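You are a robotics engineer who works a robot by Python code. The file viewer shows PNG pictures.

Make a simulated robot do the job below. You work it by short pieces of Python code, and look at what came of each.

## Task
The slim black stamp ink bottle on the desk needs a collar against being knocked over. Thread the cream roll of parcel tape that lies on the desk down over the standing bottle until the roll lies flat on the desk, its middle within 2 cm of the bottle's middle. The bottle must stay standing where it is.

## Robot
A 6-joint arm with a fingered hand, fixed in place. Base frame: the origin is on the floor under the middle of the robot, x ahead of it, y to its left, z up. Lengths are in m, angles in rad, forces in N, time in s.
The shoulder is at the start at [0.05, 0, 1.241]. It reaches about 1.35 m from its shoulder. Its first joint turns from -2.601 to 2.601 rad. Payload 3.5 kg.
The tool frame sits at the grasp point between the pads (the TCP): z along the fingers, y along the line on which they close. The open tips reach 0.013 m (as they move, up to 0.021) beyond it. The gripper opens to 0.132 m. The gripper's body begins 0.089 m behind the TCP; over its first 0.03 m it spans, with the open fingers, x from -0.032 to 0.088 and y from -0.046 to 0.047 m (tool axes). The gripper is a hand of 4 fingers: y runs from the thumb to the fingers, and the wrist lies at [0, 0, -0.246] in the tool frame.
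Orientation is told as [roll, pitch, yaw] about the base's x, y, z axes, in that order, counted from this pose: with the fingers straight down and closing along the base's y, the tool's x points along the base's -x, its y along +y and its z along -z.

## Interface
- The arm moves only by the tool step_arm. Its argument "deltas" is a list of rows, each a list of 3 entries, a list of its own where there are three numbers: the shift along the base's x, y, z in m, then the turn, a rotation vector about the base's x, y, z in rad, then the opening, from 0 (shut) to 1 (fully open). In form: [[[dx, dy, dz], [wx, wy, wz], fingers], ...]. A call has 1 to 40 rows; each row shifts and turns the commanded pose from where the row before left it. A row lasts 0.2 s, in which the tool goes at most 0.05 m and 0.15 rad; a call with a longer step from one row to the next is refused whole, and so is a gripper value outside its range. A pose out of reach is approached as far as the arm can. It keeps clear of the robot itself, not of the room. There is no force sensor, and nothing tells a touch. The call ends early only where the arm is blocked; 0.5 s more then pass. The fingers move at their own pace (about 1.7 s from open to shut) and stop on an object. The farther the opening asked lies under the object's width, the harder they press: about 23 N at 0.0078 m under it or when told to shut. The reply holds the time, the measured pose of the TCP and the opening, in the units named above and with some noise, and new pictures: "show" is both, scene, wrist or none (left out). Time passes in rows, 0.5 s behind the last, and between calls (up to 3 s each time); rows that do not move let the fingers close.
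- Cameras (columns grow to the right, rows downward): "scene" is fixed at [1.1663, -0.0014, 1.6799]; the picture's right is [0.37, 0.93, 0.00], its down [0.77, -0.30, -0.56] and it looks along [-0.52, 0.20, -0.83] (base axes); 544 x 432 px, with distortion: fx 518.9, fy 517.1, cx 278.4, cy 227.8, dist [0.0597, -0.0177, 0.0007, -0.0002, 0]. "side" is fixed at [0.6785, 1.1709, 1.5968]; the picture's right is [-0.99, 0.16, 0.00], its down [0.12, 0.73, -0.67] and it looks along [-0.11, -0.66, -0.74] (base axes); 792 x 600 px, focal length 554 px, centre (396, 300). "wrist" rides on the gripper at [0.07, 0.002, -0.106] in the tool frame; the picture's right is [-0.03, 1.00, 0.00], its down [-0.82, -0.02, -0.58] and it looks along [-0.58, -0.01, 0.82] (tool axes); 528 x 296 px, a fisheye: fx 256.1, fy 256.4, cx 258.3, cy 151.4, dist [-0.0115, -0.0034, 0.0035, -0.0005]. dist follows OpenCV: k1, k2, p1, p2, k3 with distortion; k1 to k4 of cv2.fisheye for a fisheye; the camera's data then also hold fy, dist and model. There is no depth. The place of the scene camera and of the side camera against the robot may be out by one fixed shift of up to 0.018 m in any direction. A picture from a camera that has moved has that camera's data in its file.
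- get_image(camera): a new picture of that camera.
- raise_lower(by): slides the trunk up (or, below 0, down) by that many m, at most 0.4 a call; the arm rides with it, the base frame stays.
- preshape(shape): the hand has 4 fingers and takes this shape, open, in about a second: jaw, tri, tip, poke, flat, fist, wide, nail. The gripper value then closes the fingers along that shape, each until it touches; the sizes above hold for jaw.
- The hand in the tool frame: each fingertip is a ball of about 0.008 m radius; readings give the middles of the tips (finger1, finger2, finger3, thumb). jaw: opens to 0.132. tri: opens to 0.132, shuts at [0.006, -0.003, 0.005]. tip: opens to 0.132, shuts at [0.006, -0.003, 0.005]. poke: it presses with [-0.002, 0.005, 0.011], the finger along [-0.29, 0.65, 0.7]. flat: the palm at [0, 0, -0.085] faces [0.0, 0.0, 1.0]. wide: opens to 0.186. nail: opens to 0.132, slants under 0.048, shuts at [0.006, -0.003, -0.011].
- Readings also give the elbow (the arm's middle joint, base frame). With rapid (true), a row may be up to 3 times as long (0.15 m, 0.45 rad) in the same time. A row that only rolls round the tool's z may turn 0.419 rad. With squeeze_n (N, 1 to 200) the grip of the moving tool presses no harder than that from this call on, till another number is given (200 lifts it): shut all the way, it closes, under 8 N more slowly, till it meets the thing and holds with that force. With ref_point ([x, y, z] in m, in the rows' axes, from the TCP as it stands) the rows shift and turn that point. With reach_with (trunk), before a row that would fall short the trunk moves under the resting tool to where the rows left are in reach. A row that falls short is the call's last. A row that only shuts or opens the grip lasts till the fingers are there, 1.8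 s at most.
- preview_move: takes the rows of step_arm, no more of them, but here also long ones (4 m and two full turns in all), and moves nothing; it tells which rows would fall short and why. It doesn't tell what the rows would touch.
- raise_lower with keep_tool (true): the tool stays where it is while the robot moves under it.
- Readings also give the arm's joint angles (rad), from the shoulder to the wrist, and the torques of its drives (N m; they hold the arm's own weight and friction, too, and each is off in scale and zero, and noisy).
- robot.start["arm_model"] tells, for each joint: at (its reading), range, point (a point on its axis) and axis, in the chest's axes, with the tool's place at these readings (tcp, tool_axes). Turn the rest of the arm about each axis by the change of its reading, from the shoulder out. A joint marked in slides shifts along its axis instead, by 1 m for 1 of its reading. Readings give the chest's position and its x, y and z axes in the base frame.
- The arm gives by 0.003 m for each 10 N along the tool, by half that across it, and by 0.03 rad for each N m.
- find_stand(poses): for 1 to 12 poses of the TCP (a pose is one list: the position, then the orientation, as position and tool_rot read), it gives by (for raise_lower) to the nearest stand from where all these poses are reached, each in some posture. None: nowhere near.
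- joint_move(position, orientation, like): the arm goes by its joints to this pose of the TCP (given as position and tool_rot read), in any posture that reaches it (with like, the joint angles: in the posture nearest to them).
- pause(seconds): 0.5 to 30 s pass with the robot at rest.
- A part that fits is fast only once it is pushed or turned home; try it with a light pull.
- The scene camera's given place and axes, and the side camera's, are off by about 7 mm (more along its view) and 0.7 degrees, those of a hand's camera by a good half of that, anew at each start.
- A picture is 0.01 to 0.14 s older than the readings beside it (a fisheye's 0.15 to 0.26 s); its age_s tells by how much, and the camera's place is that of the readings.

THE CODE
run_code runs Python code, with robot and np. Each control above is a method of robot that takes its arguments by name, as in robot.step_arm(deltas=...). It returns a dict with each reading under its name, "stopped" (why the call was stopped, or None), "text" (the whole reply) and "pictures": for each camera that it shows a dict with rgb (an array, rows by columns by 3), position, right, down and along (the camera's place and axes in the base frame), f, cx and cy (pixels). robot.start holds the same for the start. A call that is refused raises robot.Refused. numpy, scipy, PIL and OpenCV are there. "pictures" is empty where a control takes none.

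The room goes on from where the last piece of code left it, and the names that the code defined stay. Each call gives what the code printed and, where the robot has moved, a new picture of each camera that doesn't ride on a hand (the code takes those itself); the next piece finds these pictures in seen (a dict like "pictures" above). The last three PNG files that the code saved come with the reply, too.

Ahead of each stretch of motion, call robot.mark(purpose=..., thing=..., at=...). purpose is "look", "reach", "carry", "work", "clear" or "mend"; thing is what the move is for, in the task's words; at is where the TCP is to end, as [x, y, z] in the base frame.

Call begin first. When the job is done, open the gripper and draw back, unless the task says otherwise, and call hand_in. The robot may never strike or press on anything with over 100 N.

Request:
begin()

```text
The code runs in /workdir/runs/start0.
t: 0.0
position: [0.6991, -0.1651, 0.994]
tool_rot: [0.0, 0.001, 0.0]
gripper_width: 0.1319
shape: jaw
fingertips: [[0.0176, 0.0739, 0.0045], [-0.0181, 0.0736, 0.005], [-0.018, -0.0744, 0.0051], [0.0181, -0.074, 0.0048]]
joint angles: [0.248, 0.0, 0.096, 0.096, 0.0, -1.571, -1.819]
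joint torques: [-0.07, -0.06, -0.23, -0.3, -0.02, -0.01, 0.0]
elbow: [0.6011, -0.1406, 1.2434]
trunk travel left (down, up): [-0.906, 0.064]
chest position: [-0.0012, 0.0002, 1.2407]
chest axes: [[1.0, 0.0, 0.0], [0.0, 1.0, 0.0], [0.0, 0.0, 1.0]]
at 0 s; pictures: scene, side
```

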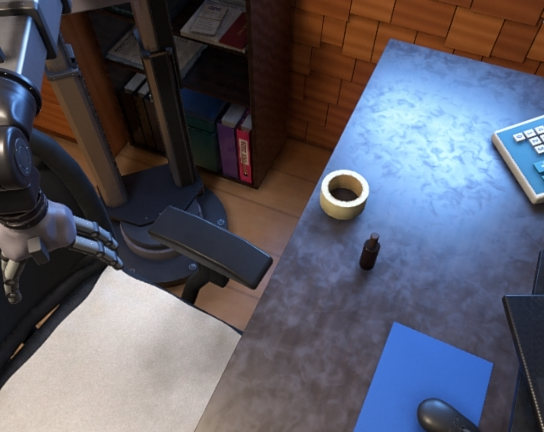

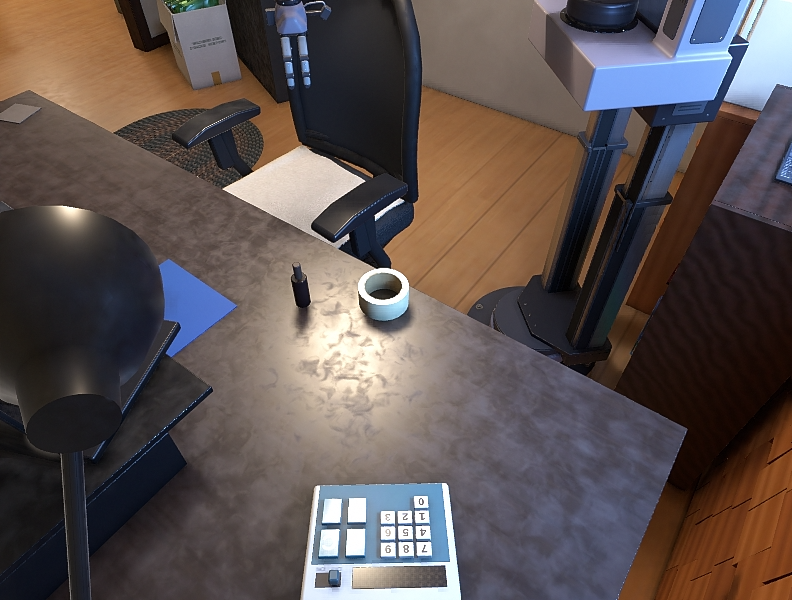

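```python
import numpy as np, cv2
from PIL import Image
st=robot.start
print(st.keys())
for k,v in st.items():
    if k not in('pictures','text'): print(k,v)
for k,p in st['pictures'].items():
    print(k,{a:(b if a!='rgb' else b.shape) for a,b in p.items()})
def crop(p,x0,y0,x1,y1,s,name):
    im=Image.fromarray(p['rgb'][y0:y1,x0:x1]).resize(((x1-x0)*s,(y1-y0)*s),Image.BICUBIC); im.save(name)
sc=robot.get_image(camera='scene'); sd=robot.get_image(camera='side'); wr=robot.get_image(camera='wrist')
print(sc.keys())
P={}
for r in (sc,sd,wr):
    P.update(r['pictures'])
print(P.keys())
crop(P['scene'],305,160,405,280,8,'a.png')
crop(P['side'],280,250,420,330,8,'b.png')
crop(P['wrist'],0,0,528,296,2,'c.png')
print({a:(b if a!='rgb' else b.shape) for a,b in P['wrist'].items()})
```

```text
dict_keys(['stopped', 'text', 't', 'position', 'tool_rot', 'gripper_width', 'shape', 'fingertips', 'joint angles', 'joint torques', 'elbow', 'trunk travel left (down, up)', 'chest position', 'chest axes', 'pictures', 'arm_model'])
stopped None
t 0.0
position [0.6991, -0.1651, 0.994]
tool_rot [0.0, 0.001, 0.0]
gripper_width 0.1319
shape jaw
fingertips [[0.0176, 0.0739, 0.0045], [-0.0181, 0.0736, 0.005], [-0.018, -0.0744, 0.0051], [0.0181, -0.074, 0.0048]]
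joint angles [0.248, 0.0, 0.096, 0.096, 0.0, -1.571, -1.819]
joint torques [-0.07, -0.06, -0.23, -0.3, -0.02, -0.01, 0.0]
elbow [0.6011, -0.1406, 1.2434]
trunk travel left (down, up) [-0.906, 0.064]
chest position [-0.0012, 0.0002, 1.2407]
chest axes [[1.0, 0.0, 0.0], [0.0, 1.0, 0.0], [0.0, 0.0, 1.0]]
arm_model {'at': [0.24836, 0.0, 0.09529, 0.09529, -0.00017, -1.5708, -1.81916], 'range': [[-2.56563, 2.56563], [0.0, 0.0], [0.0, 0.31416], [0.0, 0.31416], [-2.86234, 2.86234], [-2.00713, 2.00713], [-3.00197, 3.00197]], 'point': [[0.05, 0.0, -0.11], [0.05, 0.0, 0.0], [0.4913, -0.1119, 0.0], [0.6031, -0.1403, 0.0], [0.6031, -0.1403, 0.0], [0.7, -0.1648, 0.0], [0.7, -0.1648, -0.065]], 'axis': [[0.0, 0.0, -1.0], [0.0, 0.0, 0.0], [0.9693, -0.2458, 0.0], [0.9693, -0.2458, 0.0], [0.9693, -0.2458, 0.0], [-0.2458, -0.9693, 0.0001], [0.0, -0.0001, -1.0]], 'slides': [False, False, True, True, False, False, False], 'tcp': [0.7, -0.1649, -0.2463], 'tool_axes': [[-1.0, 0.0001, 0.0], [0.0, 1.0, -0.0001], [0.0, -0.0001, -1.0]]}
scene {'position': array([ 1.1663e+00, -1.4000e-03,  1.6799e+00]), 'right': array([0.367 , 0.9302, 0.    ]), 'down': array([ 0.7718, -0.3045, -0.5582]), 'along': array([-0.5192,  0.2048, -0.8297]), 'f': 518.9, 'cx': 278.4, 'cy': 227.8, 'fy': 517.1, 'dist': array([ 0.0597, -0.0177,  0.0007, -0.0002,  0.    ]), 'model': 'radial', 'age_s': 0.137, 'rgb': (432, 544, 3)}
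wrist {'position': array([ 0.6303, -0.1638,  1.1012]), 'right': array([2.580e-02, 9.997e-01, 1.000e-04]), 'down': array([ 0.8157, -0.0211,  0.5781]), 'along': array([ 0.5779, -0.0147, -0.8159]), 'f': 256.1, 'cx': 258.3, 'cy': 151.4, 'fy': 256.4, 'dist': array([-0.0115, -0.0034,  0.0035, -0.0005]), 'model': 'fisheye', 'age_s': 0.211, 'rgb': (296, 528, 3)}
side {'position': array([0.6785, 1.1709, 1.5968]), 'right': array([-0.9866,  0.1629,  0.    ]), 'down': array([ 0.121 ,  0.7331, -0.6693]), 'along': array([-0.109 , -0.6604, -0.743 ]), 'f': 554.5, 'cx': 396.0, 'cy': 300.0, 'age_s': 0.121, 'rgb': (600, 792, 3)}
dict_keys(['stopped', 'text', 'taken', 'pictures'])
dict_keys(['scene', 'side', 'wrist'])
{'position': array([ 0.6303, -0.1638,  1.1012]), 'right': array([2.580e-02, 9.997e-01, 1.000e-04]), 'down': array([ 0.8157, -0.0211,  0.5781]), 'along': array([ 0.5779, -0.0147, -0.8159]), 'f': 256.1, 'cx': 258.3, 'cy': 151.4, 'fy': 256.4, 'dist': array([-0.0115, -0.0034,  0.0035, -0.0005]), 'model': 'fisheye', 'age_s': 0.211, 'rgb': (296, 528, 3)}
at 0 s; pictures: a.png, b.png, c.png
```

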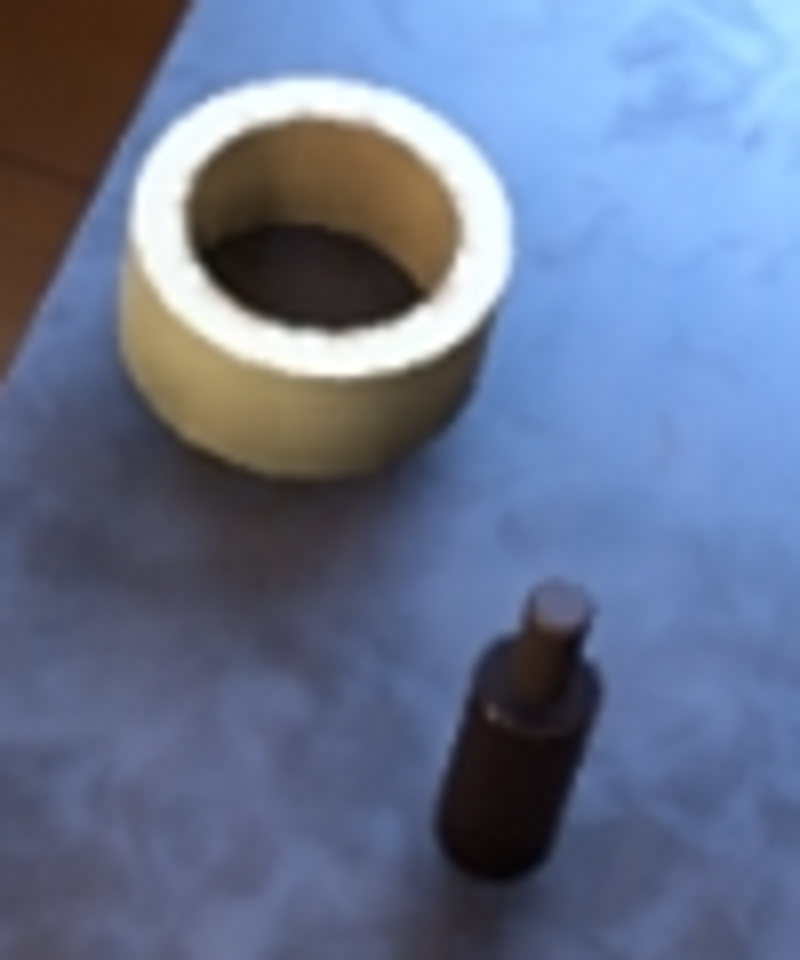

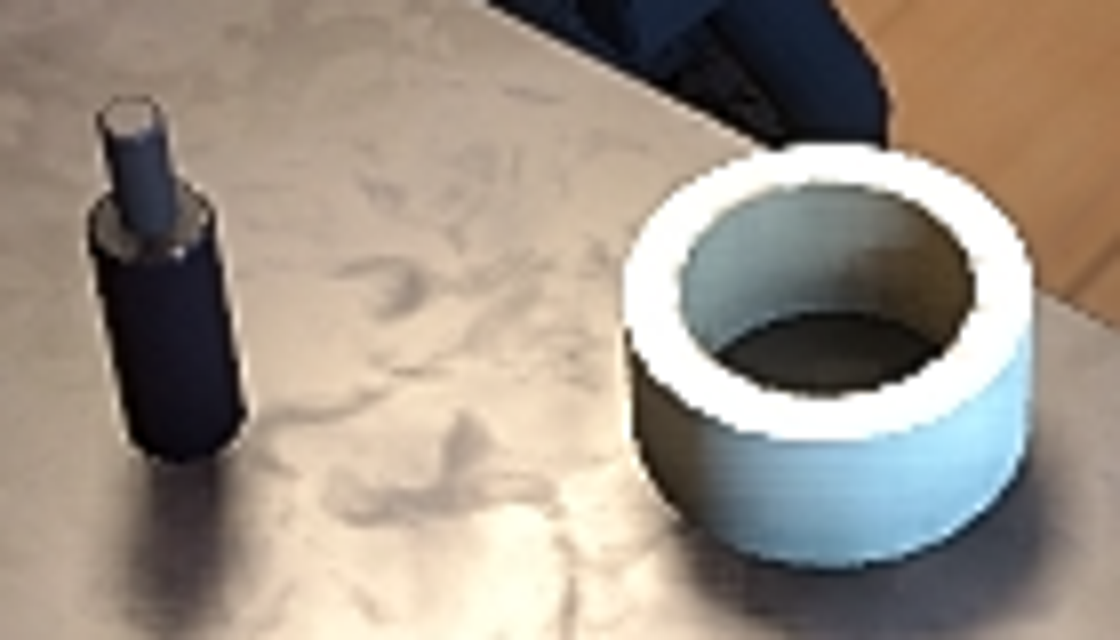

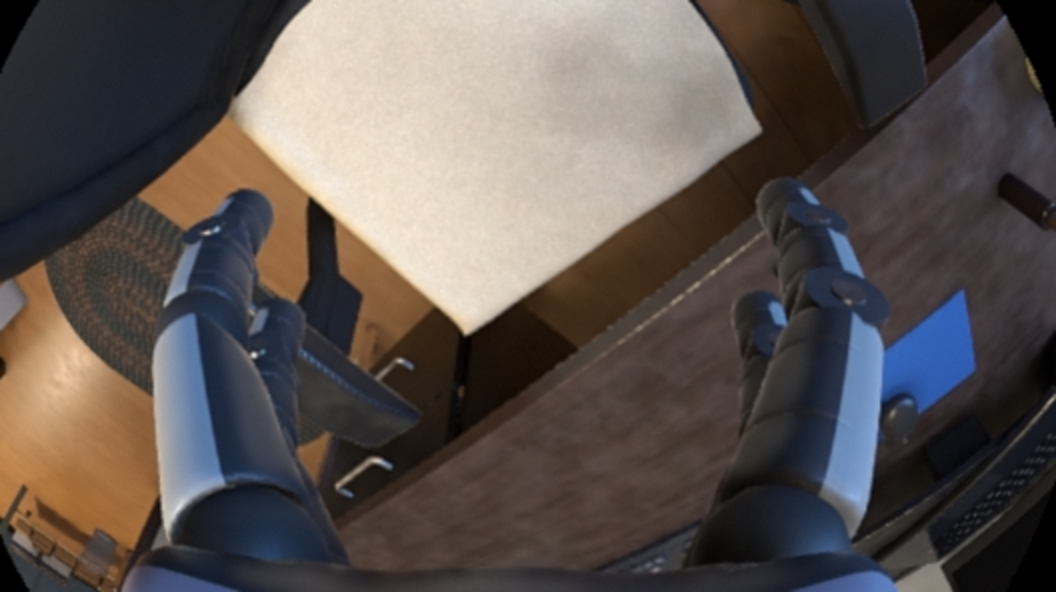

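```python
from scipy.optimize import least_squares
def proj(p,X):
    X=np.atleast_2d(X)-p['position']
    x=X@p['right']; y=X@p['down']; z=X@p['along']
    fy=p.get('fy',p['f'])
    m=p.get('model')
    if m=='fisheye':
        r=np.hypot(x,y); th=np.arctan2(r,z); k=p['dist']
        td=th*(1+k[0]*th**2+k[1]*th**4+k[2]*th**6+k[3]*th**8)
        a=x/r*td; b=y/r*td
    else:
        a=x/z;b=y/z
        if m:
            k1,k2,p1,p2,k3=p['dist']; r2=a*a+b*b; s=1+k1*r2+k2*r2**2+k3*r2**3
            a,b=a*s+2*p1*a*b+p2*(r2+2*a*a), b*s+p1*(r2+2*b*b)+2*p2*a*b
    return np.c_[p['f']*a+p['cx'],fy*b+p['cy']]
def ray(p,uv):
    def f(ab): 
        return proj(p,p['position']+p['along']+ab[0]*p['right']+ab[1]*p['down'])[0]-uv
    ab=least_squares(f,[(uv[0]-p['cx'])/p['f']+1e-6,(uv[1]-p['cy'])/p['f']]).x
    d=p['along']+ab[0]*p['right']+ab[1]*p['down']; return d/np.linalg.norm(d)
def onz(p,uv,z):
    d=ray(p,np.array(uv,float)); return p['position']+d*(z-p['position'][2])/d[2]
def tri(obs):
    A=np.zeros((3,3));b=np.zeros(3)
    for p,uv in obs:
        d=ray(p,np.array(uv,float));M=np.eye(3)-np.outer(d,d);A+=M;b+=M@p['position']
    X=np.linalg.solve(A,b)
    return X,[np.round(proj(p,X)[0]-uv,1) for p,uv in obs]
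A=lambda x,y:(305+x/8-.5,160+y/8-.5)
B=lambda x,y:(280+x/8-.5,250+y/8-.5)
S,D=P['scene'],P['side']
print('roll top',tri([(S,A(322,224)),(D,B(828,290))]))
print('cap top',tri([(S,A(560,604)),(D,B(131,117))]))
print('shoulder',tri([(S,A(537,685)),(D,B(152,220))]))
print('base',tri([(S,A(494,832)),(D,B(186,418))]))
print('pad corner',tri([(S,(394,322)),(D,(169,259))]))
print('pad corner2',tri([(S,(492.5,363)),(D,(236.5,306))]))
print('desk corner',tri([(S,(390,39.5)),(D,(686,429))]))
Image.fromarray(S['rgb']).resize((1088,864),Image.BICUBIC).save('a.png')
Image.fromarray(D['rgb']).resize((1584,1200),Image.BICUBIC).save('b.png')
```

```text
roll top (array([0.56959145, 0.39681335, 0.78205321]), [array([2.9, 3.6]), array([ 3.8, -3.1])])
cap top (array([0.73646104, 0.37225428, 0.84475483]), [array([3.3, 3.6]), array([ 4. , -2.7])])
shoulder (array([0.73628307, 0.37207776, 0.80844966]), [array([3.2, 3.4]), array([ 3.8, -2.5])])
base (array([0.73635445, 0.37230168, 0.73511489]), [array([3.2, 3.4]), array([ 3.9, -2.6])])
pad corner (array([0.94454357, 0.32539251, 0.86708031]), [array([20.2, 17.1]), array([ 19.9, -10.4])])
pad corner2 (array([0.93864767, 0.44115937, 0.79018718]), [array([-32.7, -32.6]), array([-38.3,  13.2])])
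desk corner (array([0.08979908, 0.77401584, 0.72753311]), [array([1.7, 3.1]), array([ 4.4, -3.7])])
at 0 s; pictures: a.png, b.png
```

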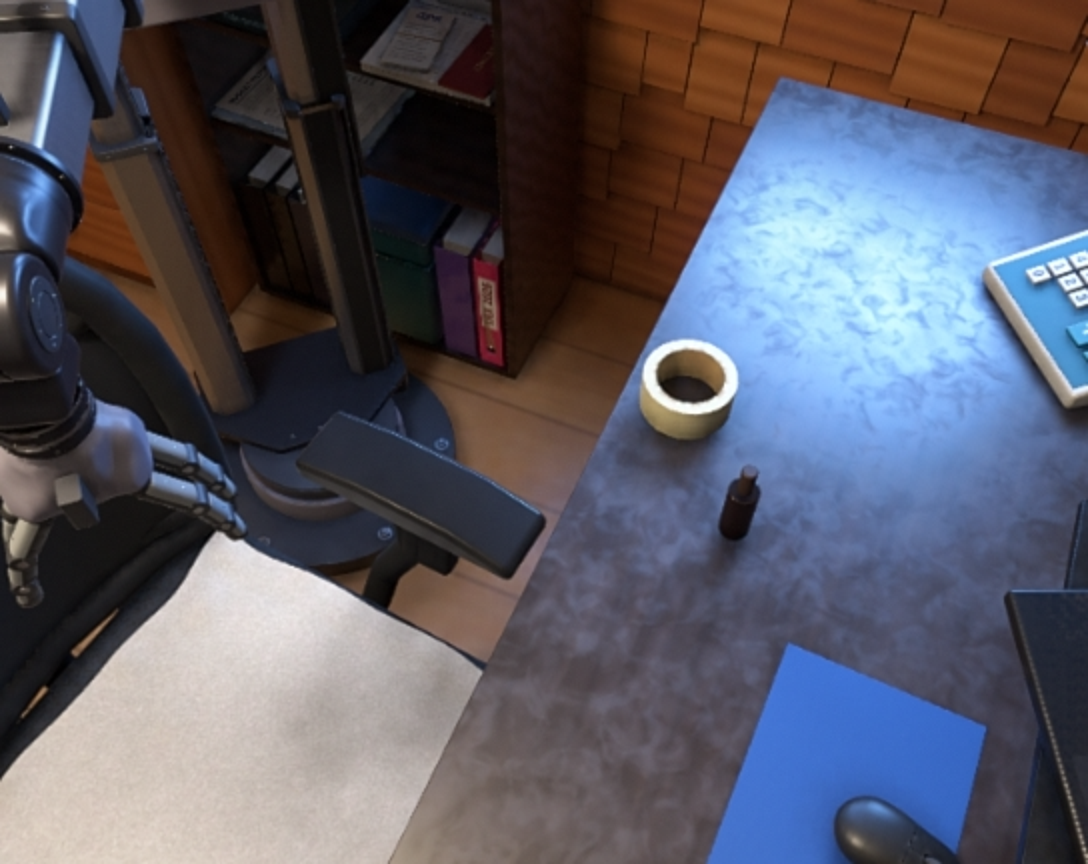

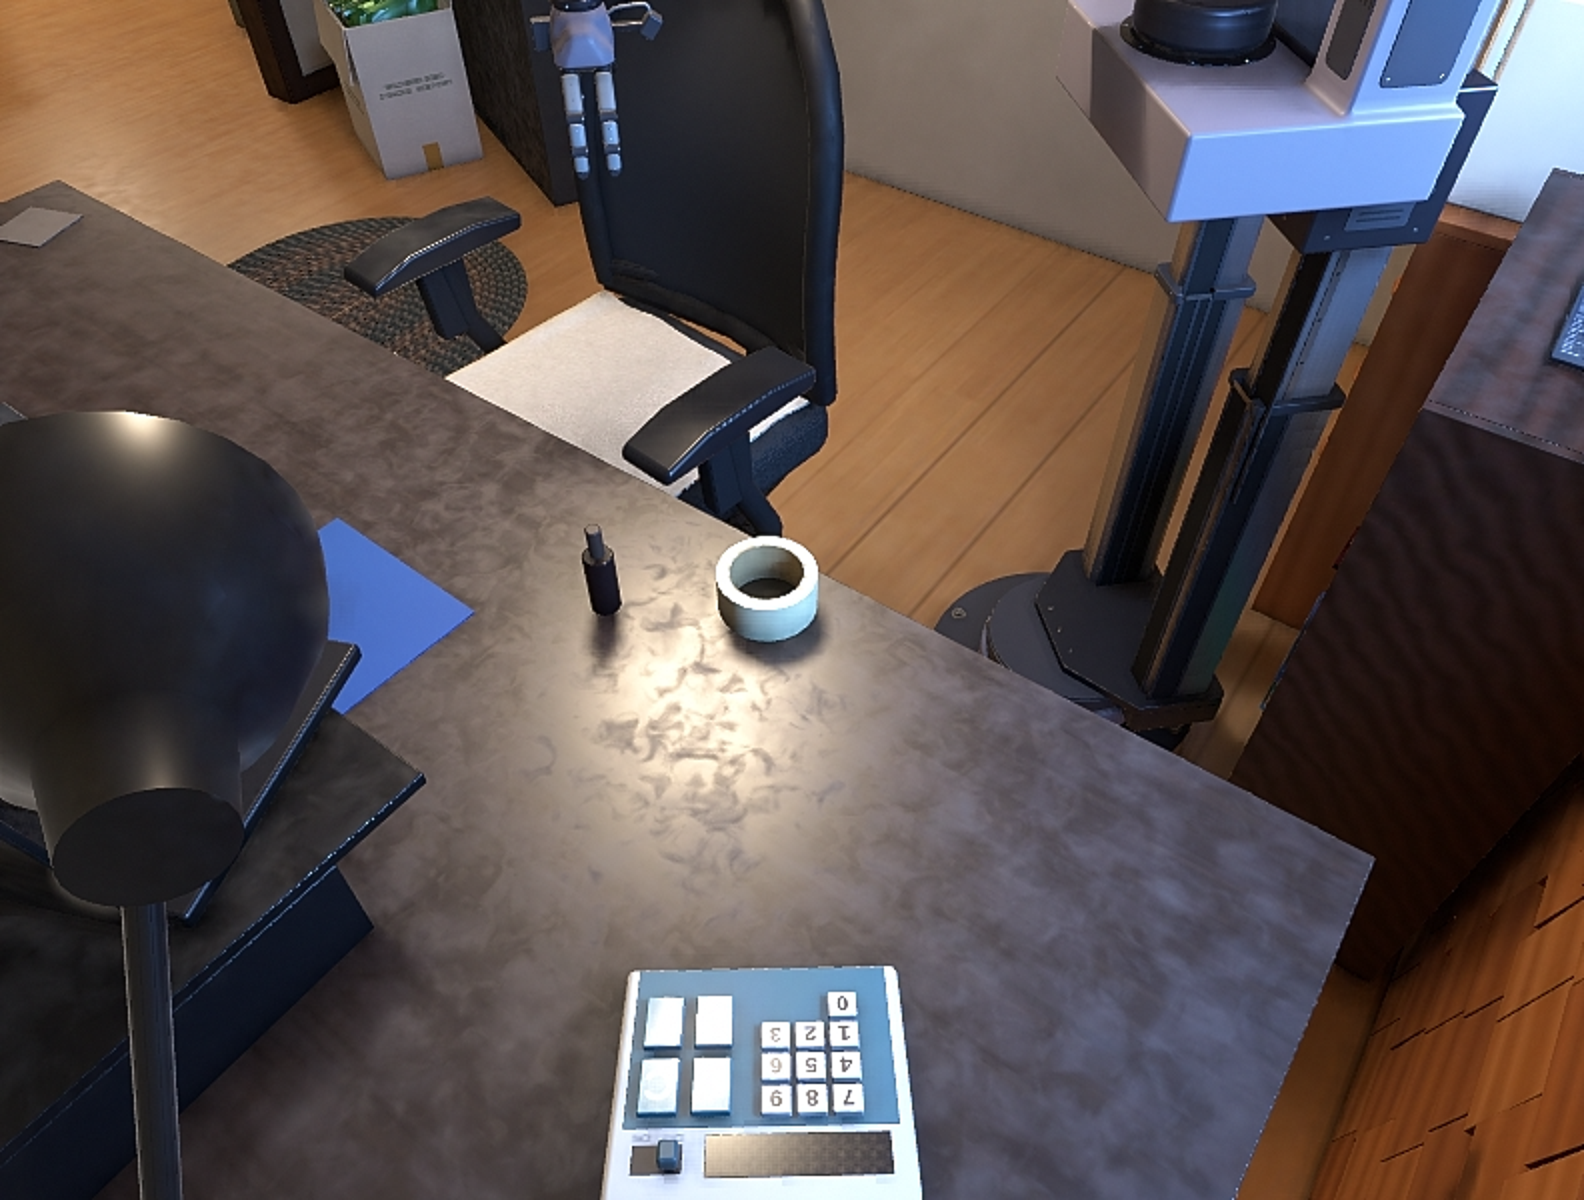

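```python
from scipy.spatial.transform import Rotation as Rot
def toolR(r): return Rot.from_euler('xyz',r['tool_rot']).as_matrix()@np.diag([-1,1,-1])
def tips(r): return np.array(r['position'])+np.array(r['fingertips'])@toolR(r).T
T=tips(st)
def overlay(p,pts,box,s,name,col=(255,0,0)):
    x0,y0,x1,y1=box
    im=np.array(Image.fromarray(p['rgb'][y0:y1,x0:x1]).resize(((x1-x0)*s,(y1-y0)*s),Image.BICUBIC))
    for u,v in proj(p,pts):
        cv2.circle(im,(int(round((u-x0+.5)*s)),int(round((v-y0+.5)*s))),2,col,-1)
    if name: Image.fromarray(im).save(name)
    return im
overlay(S,T,(0,190,150,320),7,'a.png')
overlay(D,T,(255,0,345,110),8,'b.png')
overlay(P['wrist'],T,(0,0,528,296),3,'c.png')
print('pad',tri([(S,(394,322)),(D,(236.5,306))]))
print('armrest corners',tri([(S,(272,258.5)),(D,(334,236))]),tri([(S,(169.5,206)),(D,(407,184))]))
print('seat corner', onz(D,(302,147),0.5))
for uv in [(416,200),(420,100),(417,30),(410,0)]:
    d=ray(D,np.array(uv,float))
    print(uv,[np.round(D['position']+d*(y-D['position'][1])/d[1],3) for y in (0,-0.1,-0.2)])
for uv in [(35,130),(70,155),(95,190),(108,225)]:
    print(uv,[np.round(onz(S,uv,z),3) for z in (0.6,0.8,1.0)])
print(robot.preview_move(deltas=[[[-0.13,0.56,0],[0,0,0],1],[[0,0,-0.1],[0,0,0],1],[[0,0,-0.12],[0,0,0],1]])['text'])
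print(robot.find_stand(poses=[[0.57,0.397,0.775,0,0,0],[0.736,0.372,0.92,0,0,0]])['text'])
```

```text
pad (array([0.87265578, 0.36290851, 0.73505471]), [array([3.6, 3.4]), array([ 4. , -2.2])])
armrest corners (array([0.65638069, 0.19012339, 0.74602328]), [array([2.1, 2.6]), array([ 2.3, -1.8])]) (array([0.45496358, 0.02750251, 0.75336318]), [array([2.4, 3.4]), array([ 2.5, -2.6])])
seat corner [ 0.72730198 -0.57790744  0.5       ]
(416, 200) [array([0.431, 0.   , 0.671]), array([ 0.41 , -0.1  ,  0.591]), array([ 0.388, -0.2  ,  0.512])]
(420, 100) [array([0.429, 0.   , 0.957]), array([ 0.408, -0.1  ,  0.902]), array([ 0.387, -0.2  ,  0.848])]
(417, 30) [array([0.441, 0.   , 1.114]), array([ 0.42 , -0.1  ,  1.073]), array([ 0.4  , -0.2  ,  1.031])]
(410, 0) [array([0.457, 0.   , 1.173]), array([ 0.438, -0.1  ,  1.137]), array([ 0.419, -0.2  ,  1.101])]
(35, 130) [array([-0.074, -0.252,  0.6  ]), array([ 0.156, -0.206,  0.8  ]), array([ 0.385, -0.159,  1.   ])]
(70, 155) [array([ 0.056, -0.177,  0.6  ]), array([ 0.262, -0.145,  0.8  ]), array([ 0.467, -0.112,  1.   ])]
(95, 190) [array([ 0.203, -0.137,  0.6  ]), array([ 0.381, -0.112,  0.8  ]), array([ 0.56 , -0.087,  1.   ])]
(108, 225) [array([ 0.326, -0.128,  0.6  ]), array([ 0.482, -0.105,  0.8  ]), array([ 0.637, -0.081,  1.   ])]
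would fall short: row 2, 3 (row 2: the arm can't take that pose from this posture; short by 0.099 m and 0.0 rad; no clear posture reaches the last pose from here; with reach_with the robot looks for a place from which the rows are in reach)
fingertips at the last pose, as now bent (base frame): [[0.552, 0.469, 0.769], [0.588, 0.469, 0.769], [0.588, 0.321, 0.769], [0.552, 0.321, 0.769]]
by: None
at 0 s; pictures: scene, side, a.png, b.png, c.png
```

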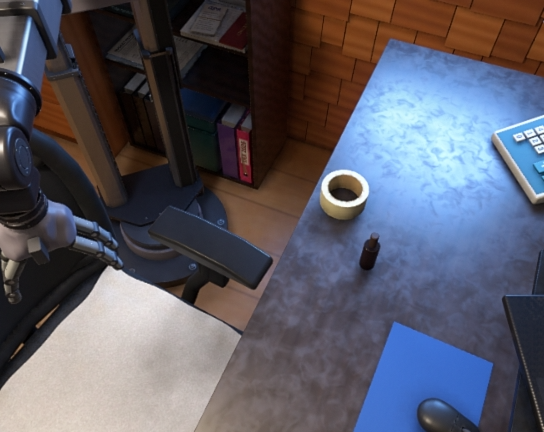

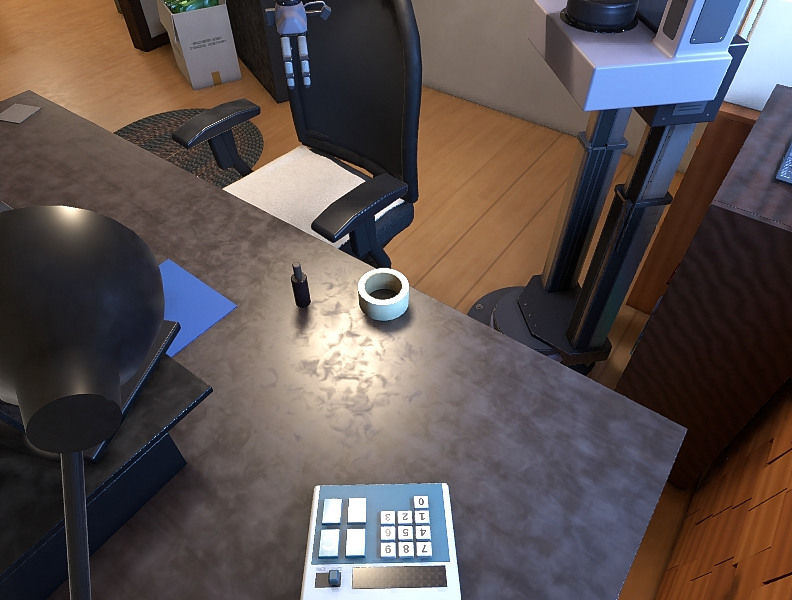

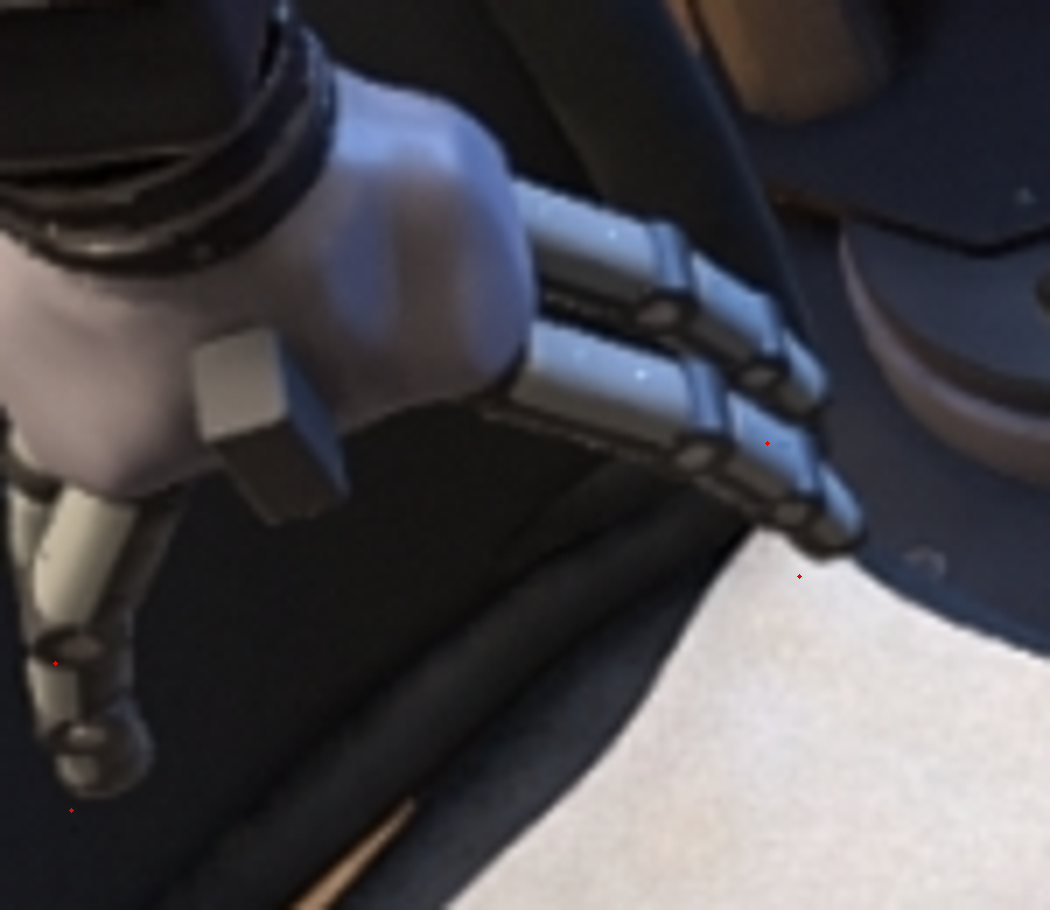

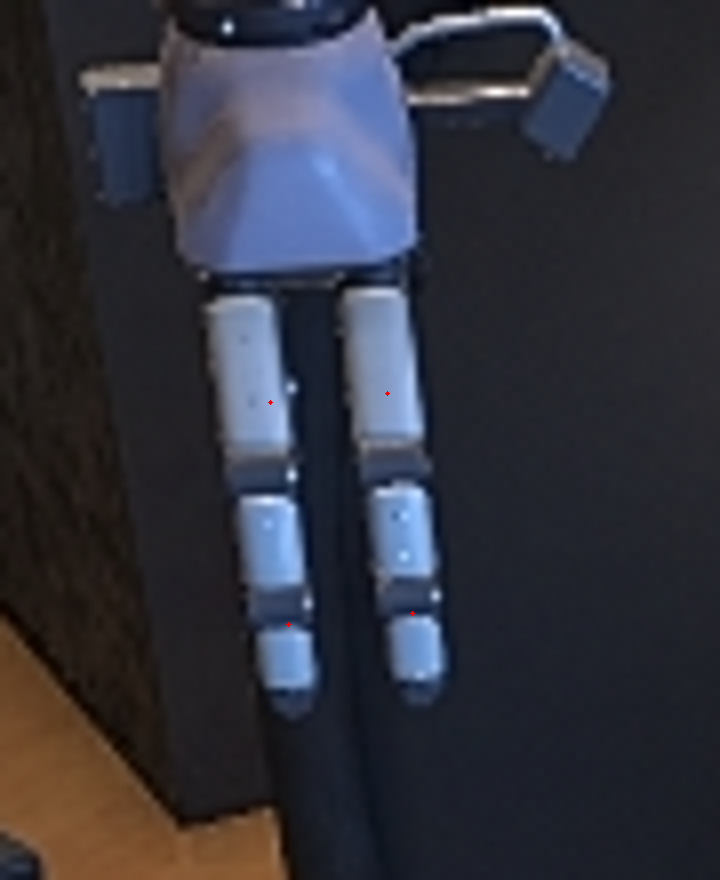

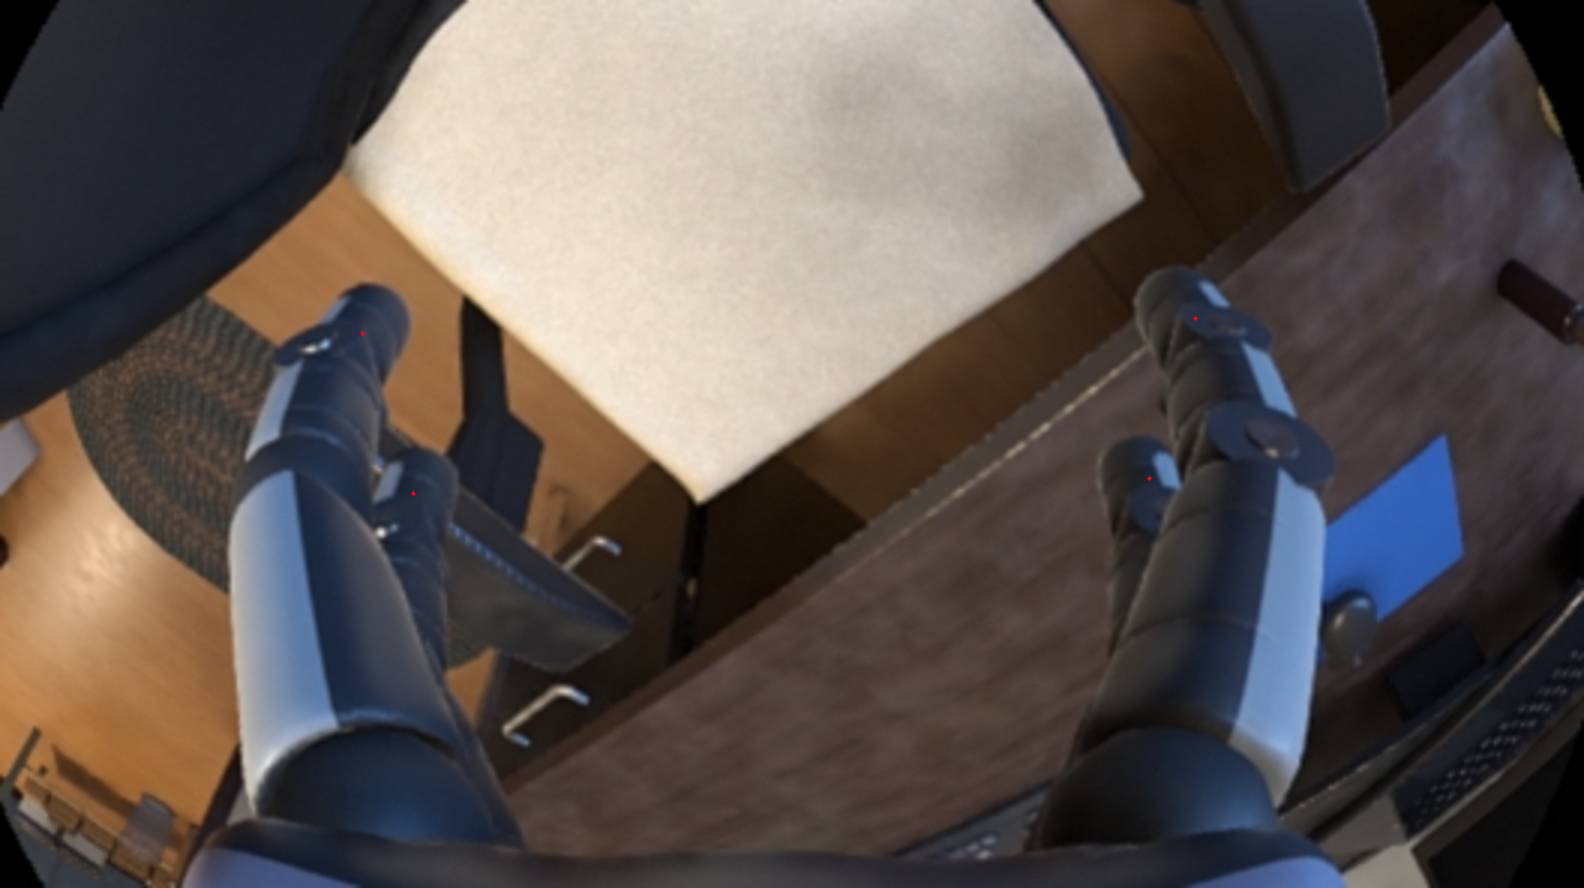

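```python
W0=P['wrist']
def adj(p,x):
    q=dict(p);R=Rot.from_rotvec(x[3:6]).as_matrix()
    q['position']=p['position']+x[:3]
    for k in('right','down','along'): q[k]=R@p[k]
    return q
A2=lambda x,y:(0+x/7-.5,190+y/7-.5)
B2=lambda x,y:(255+x/8-.5,0+y/8-.5)
C2=lambda x,y:(x/3-.5,y/3-.5)
known=[('S',T[1],A2(829,527)),('S',T[0],A2(797,388)),('S',T[2],A2(97,765)),('D',T[1],B2(290,688)),('D',T[0],B2(418,677)),
       ('W',T[0],C2(1177,308)),('W',T[1],C2(1135,472)),('W',T[3],C2(370,324)),('W',T[2],C2(422,482))]
pts={'roll':{'S':A(322,224),'D':B(828,290)},'cap':{'S':A(560,604),'D':B(131,117)},'sh':{'S':A(537,685),'D':B(152,220)},
 'base':{'S':A(494,832),'D':B(186,418),'W':C2(1513,280)},'pad':{'S':(394,322),'D':(236.3,305.5),'W':C2(1445,434)},
 'pad2':{'S':(492.5,363),'W':C2(1463,551)},'desk':{'S':(390,39.5),'D':(686,429)}}
names=list(pts)
X0=[tri([({'S':S,'D':D,'W':W0}[c],uv) for c,uv in pts[n].items()])[0] for n in names]
def cams(x): 
    s=x[18:21]
    return {'S':adj(S,x[0:6]+np.r_[s,0,0,0]),'D':adj(D,x[6:12]+np.r_[s,0,0,0]),'W':adj(W0,x[12:18])}
def res(x):
    c=cams(x);X=x[21:].reshape(-1,3);r=[]
    for k,Xk,uv in known: r+=list((proj(c[k],Xk)[0]-uv)/(2 if k=='W' else .7))
    for n,Xn in zip(names,X):
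        for k,uv in pts[n].items(): r+=list((proj(c[k],Xn)[0]-uv)/.7)
    sig=np.r_[[.005]*3,[.008]*3,[.005]*3,[.008]*3,[.003]*3,[.005]*3,[.008]*3]
    r+=list(x[:21]/sig)
    zz=[X[names.index(n),2] for n in('base','desk','pad','pad2')]
    r+=[(zz[0]-zz[1])/.002,(zz[2]-.002-zz[0])/.002,(zz[2]-zz[3])/.001]
    return np.array(r)
o=least_squares(res,np.r_[np.zeros(21),np.ravel(X0)],x_scale=.01)
print(np.round(o.x[:21],4),o.cost)
for n,X in zip(names,o.x[21:].reshape(-1,3)): print(n,X.round(4))
c=cams(o.x);S1,D1=c['S'],c['D']
Xr=o.x[21:24]
for p,F,e in[(S1,A,[(130,215),(513,245),(186,215),(461,235)]),(D1,B,[(623,295),(1033,290),(680,293),(976,287)])]:
    print([round(float(np.linalg.norm(onz(p,F(*q),Xr[2])-Xr)),4) for q in e])
```

```text
[ 0.0024 -0.0022 -0.0016  0.0079 -0.0028 -0.0074 -0.0016 -0.0038  0.0007
 -0.0074  0.0034  0.0004 -0.001   0.0011  0.0041 -0.0028 -0.0025  0.0003
  0.0022 -0.0154 -0.0023] 10.499667191685706
roll [0.5771 0.3838 0.7917]
cap [0.7422 0.3578 0.8526]
sh [0.7421 0.3577 0.8169]
base [0.7427 0.3586 0.7452]
pad [0.8776 0.3471 0.7454]
pad2 [1.0131 0.4742 0.7451]
desk [0.1083 0.7599 0.7446]
[0.0522, 0.0512, 0.0371, 0.0372]
[0.0518, 0.0512, 0.0375, 0.0369]
at 0 s; pictures: none, as the robot has not moved
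```

```python
cmd=np.array([0.700,-0.165,0.994])
def rows(d,g,vmax=0.045,nmin=2):
    d=np.array(d,float);L=np.linalg.norm(d);n=nmin
    while True:
        w=np.minimum(np.minimum(np.arange(1,n+1),np.arange(n,0,-1)),3).astype(float);w/=w.sum()
        if w.max()*L<=vmax: break
        n+=1
    return [[list(map(float,d*a)),[0,0,0],g] for a in w]
def brief(r): print({k:r[k] for k in('stopped','t','position','tool_rot','gripper_width','joint torques','fingertips') if k in r})
robot.mark(purpose='reach',thing='cream roll of parcel tape',at=[0.577,0.384,0.787])
d=np.array([0.577,0.384,0.994])-cmd
r=robot.step_arm(deltas=rows(d,1.0));cmd+=d;brief(r)
W1=robot.get_image(camera='wrist')['pictures']['wrist'];r1=r
def circ(c,R,n=48):
    a=np.linspace(0,2*np.pi,n,endpoint=False);return np.array(c)+np.c_[R*np.cos(a),R*np.sin(a),0*a]
Xb=np.array([0.7424,0.358,0.745])
overlay(W1,np.r_[circ(Xr,.0515),circ(Xr,.037),circ(Xb,.016,12),circ(Xb+[0,0,.108],.008,8)],(150,0,370,200),5,'a.png')
Image.fromarray(W1['rgb']).resize((1056,592),Image.BICUBIC).save('b.png')
```

```text
{'stopped': None, 't': 1.3, 'position': [0.6765, -0.0602, 0.9938], 'tool_rot': [-0.002, 0.001, 0.0], 'gripper_width': 0.1319, 'joint torques': [0.36, -0.05, 0.26, 0.23, 0.07, -0.1, -0.04], 'fingertips': [[0.0176, 0.0739, 0.0045], [-0.0181, 0.0736, 0.005], [-0.018, -0.0744, 0.0051], [0.0181, -0.074, 0.0048]]}
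at 1 s; pictures: scene, side, a.png, b.png
```

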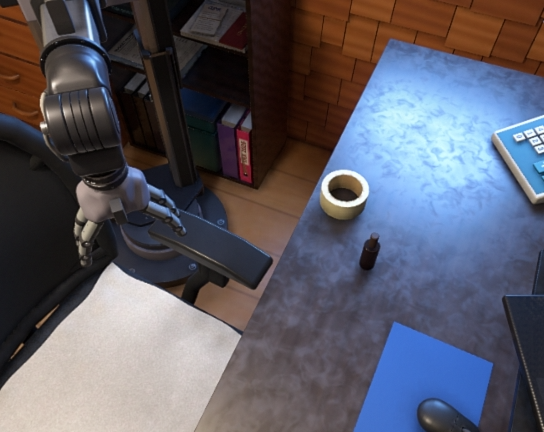

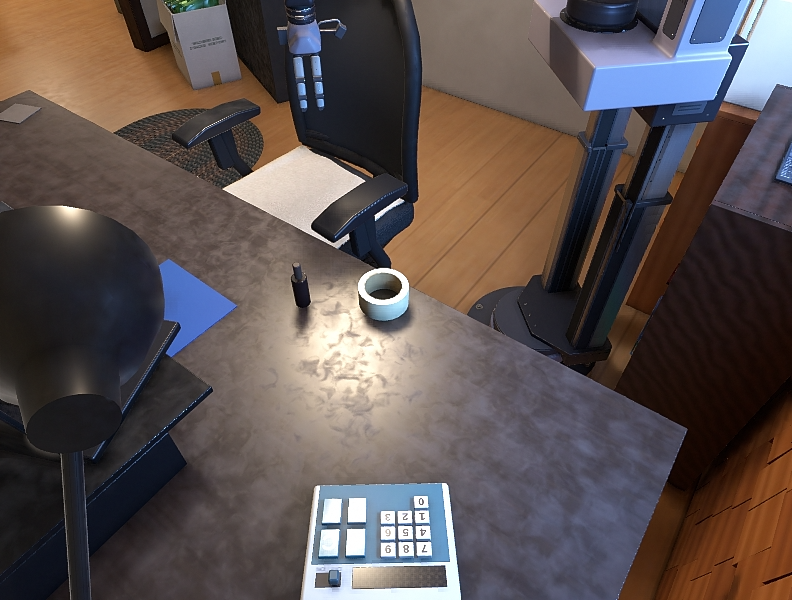

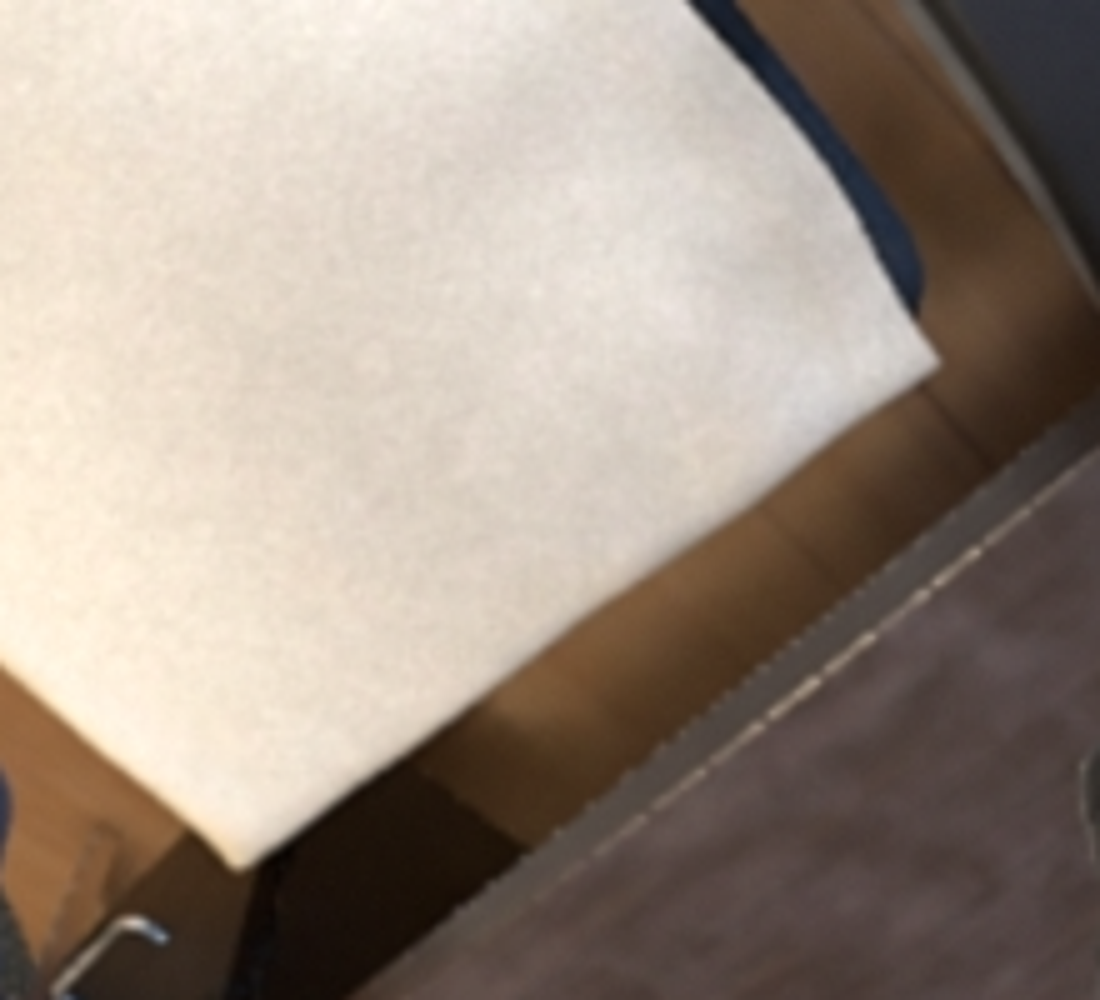

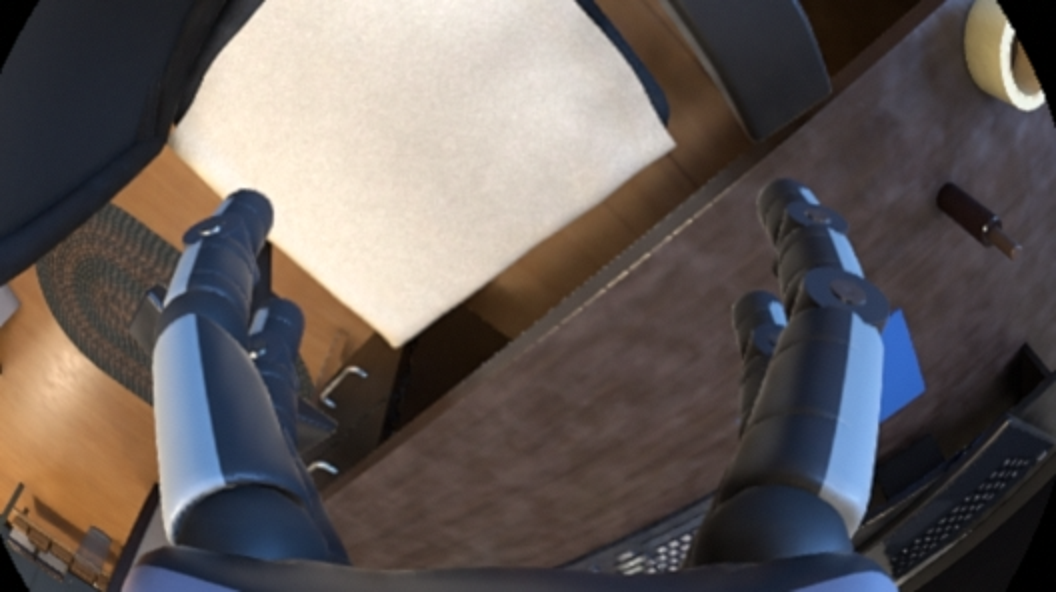

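```python
print(r['text'])
d=np.array([0.577,0.384,0.994])-np.array(r['position']);d[2]=0
print(np.round([q[0] for q in rows(d,1.0)],4))
print(robot.preview_move(deltas=rows(d,1.0))['text'])
```

```text
t: 1.3
position: [0.6765, -0.0602, 0.9938]
tool_rot: [-0.002, 0.001, 0.0]
gripper_width: 0.1319
shape: jaw
fingertips: [[0.0176, 0.0739, 0.0045], [-0.0181, 0.0736, 0.005], [-0.018, -0.0744, 0.0051], [0.0181, -0.074, 0.0048]]
joint angles: [0.094, 0.0, 0.075, 0.075, -0.002, -1.571, -1.663]
joint torques: [0.36, -0.05, 0.26, 0.23, 0.07, -0.1, -0.04]
elbow: [0.5754, -0.0501, 1.241]
out of reach, approached as far as the arm can: row 4 (row 4: the arm can't take that pose from this posture; short by 0.022 m and 0.0 rad)
joints allow a turn about the tool's z of: [4.538, -1.222]
trunk travel left (down, up): [-0.906, 0.064]
chest position: [-0.0012, 0.0001, 1.2407]
chest axes: [[1.0, 0.0, 0.0], [0.0, 1.0, 0.0001], [0.0, -0.0001, 1.0]]
[[-0.003   0.0135  0.    ]
 [-0.006   0.0269  0.    ]
 [-0.009   0.0404  0.    ]
 [-0.009   0.0404  0.    ]
 [-0.009   0.0404  0.    ]
 [-0.009   0.0404  0.    ]
 [-0.009   0.0404  0.    ]
 [-0.009   0.0404  0.    ]
 [-0.009   0.0404  0.    ]
 [-0.009   0.0404  0.    ]
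 [-0.009   0.0404  0.    ]
 [-0.006   0.0269  0.    ]
 [-0.003   0.0135  0.    ]]
would fall short: row 5 (row 5: the arm can't take that pose from this posture; short by 0.04 m and 0.0 rad; no clear posture reaches the last pose from here; with reach_with the robot looks for a place from which the rows are in reach)
fingertips at the last pose, as now bent (base frame): [[0.559, 0.459, 0.986], [0.595, 0.459, 0.986], [0.595, 0.311, 0.986], [0.559, 0.311, 0.986]]
at 1 s; pictures: scene, side
```

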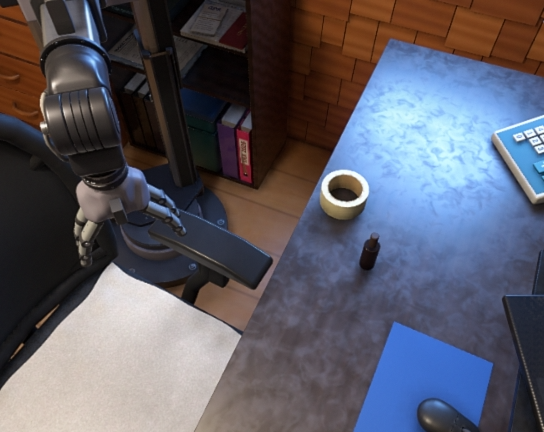

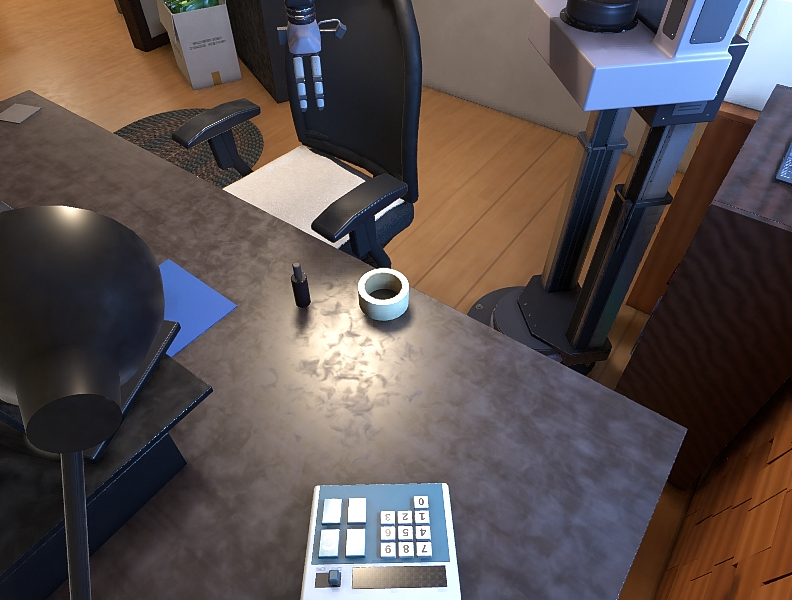

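```python
p0=np.array(r['position'])
def pv(rs): return robot.preview_move(deltas=rs)['text'].split('\n')[0]
for v in (0.045,0.035,0.03,0.025,0.02,0.015):
    rs=rows(d,1.0,v);print(v,len(rs),pv(rs))
print('one',pv([[list(d),[0,0,0],1]]))
def arc(p0,p1,vmax=0.045,g=1.0,yaw=0):
    c=np.array([0.05,0]);a0=np.arctan2(*(p0[:2]-c)[::-1]);a1=np.arctan2(*(p1[:2]-c)[::-1])
    r0=np.linalg.norm(p0[:2]-c);r1_=np.linalg.norm(p1[:2]-c)
    L=np.hypot((a1-a0)*max(r0,r1_),r1_-r0)
    w=np.array([q[0][0] for q in rows([L,0,0],g,vmax)])/L;s=np.r_[0,np.cumsum(w)]
    a=a0+(a1-a0)*s;rr=r0+(r1_-r0)*s
    Q=np.c_[c[0]+rr*np.cos(a),rr*np.sin(a),0*a]
    return [[list(map(float,q)),[0,0,float(yaw*ww)],g] for q,ww in zip(np.diff(Q,axis=0),w)]
tg=np.array([0.577,0.384,0.994])
for v in (0.045,0.035,0.025):
    rs=arc(p0,tg,v);print('arc',v,len(rs),pv(rs))
```

```text
0.045 13 would fall short: row 5 (row 5: the arm can't take that pose from this posture; short by 0.04 m and 0.0 rad; no clear posture reaches the last pose from here; with reach_with the robot looks for a place from which the rows are in reach)
0.035 16 would fall short: row 5, 14 (row 5: the arm can't take that pose from this posture; short by 0.031 m and 0.0 rad; no clear posture reaches the last pose from here; with reach_with the robot looks for a place from which the rows are in reach)
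0.03 18 would fall short: row 5, 14 (row 5: the arm can't take that pose from this posture; short by 0.028 m and 0.0 rad; no clear posture reaches the last pose from here; with reach_with the robot looks for a place from which the rows are in reach)
0.025 21 would fall short: row 5, 16 (row 5: the arm can't take that pose from this posture; short by 0.023 m and 0.0 rad; no clear posture reaches the last pose from here; with reach_with the robot looks for a place from which the rows are in reach)
0.02 25 would fall short: row 5, 16 (row 5: the arm can't take that pose from this posture; short by 0.019 m and 0.0 rad; no clear posture reaches the last pose from here; with reach_with the robot looks for a place from which the rows are in reach)
0.015 33 would fall short: row 5 (row 5: the arm can't take that pose from this posture; short by 0.014 m and 0.0 rad; no clear posture reaches the last pose from here; with reach_with the robot looks for a place from which the rows are in reach)
one would fall short: row 1 (row 1: the arm can't take that pose from this posture; short by 0.271 m and 0.0 rad; no clear posture reaches the last pose from here; with reach_with the robot looks for a place from which the rows are in reach)
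arc 0.045 13 would fall short: row 5 (row 5: the arm can't take that pose from this posture; short by 0.04 m and 0.0 rad; no clear posture reaches the last pose from here; with reach_with the robot looks for a place from which the rows are in reach)
arc 0.035 16 would fall short: row 5, 14 (row 5: the arm can't take that pose from this posture; short by 0.032 m and 0.0 rad; no clear posture reaches the last pose from here; with reach_with the robot looks for a place from which the rows are in reach)
arc 0.025 21 would fall short: row 5, 16 (row 5: the arm can't take that pose from this posture; short by 0.023 m and 0.0 rad; no clear posture reaches the last pose from here; with reach_with the robot looks for a place from which the rows are in reach)
at 1 s; pictures: scene, side
```

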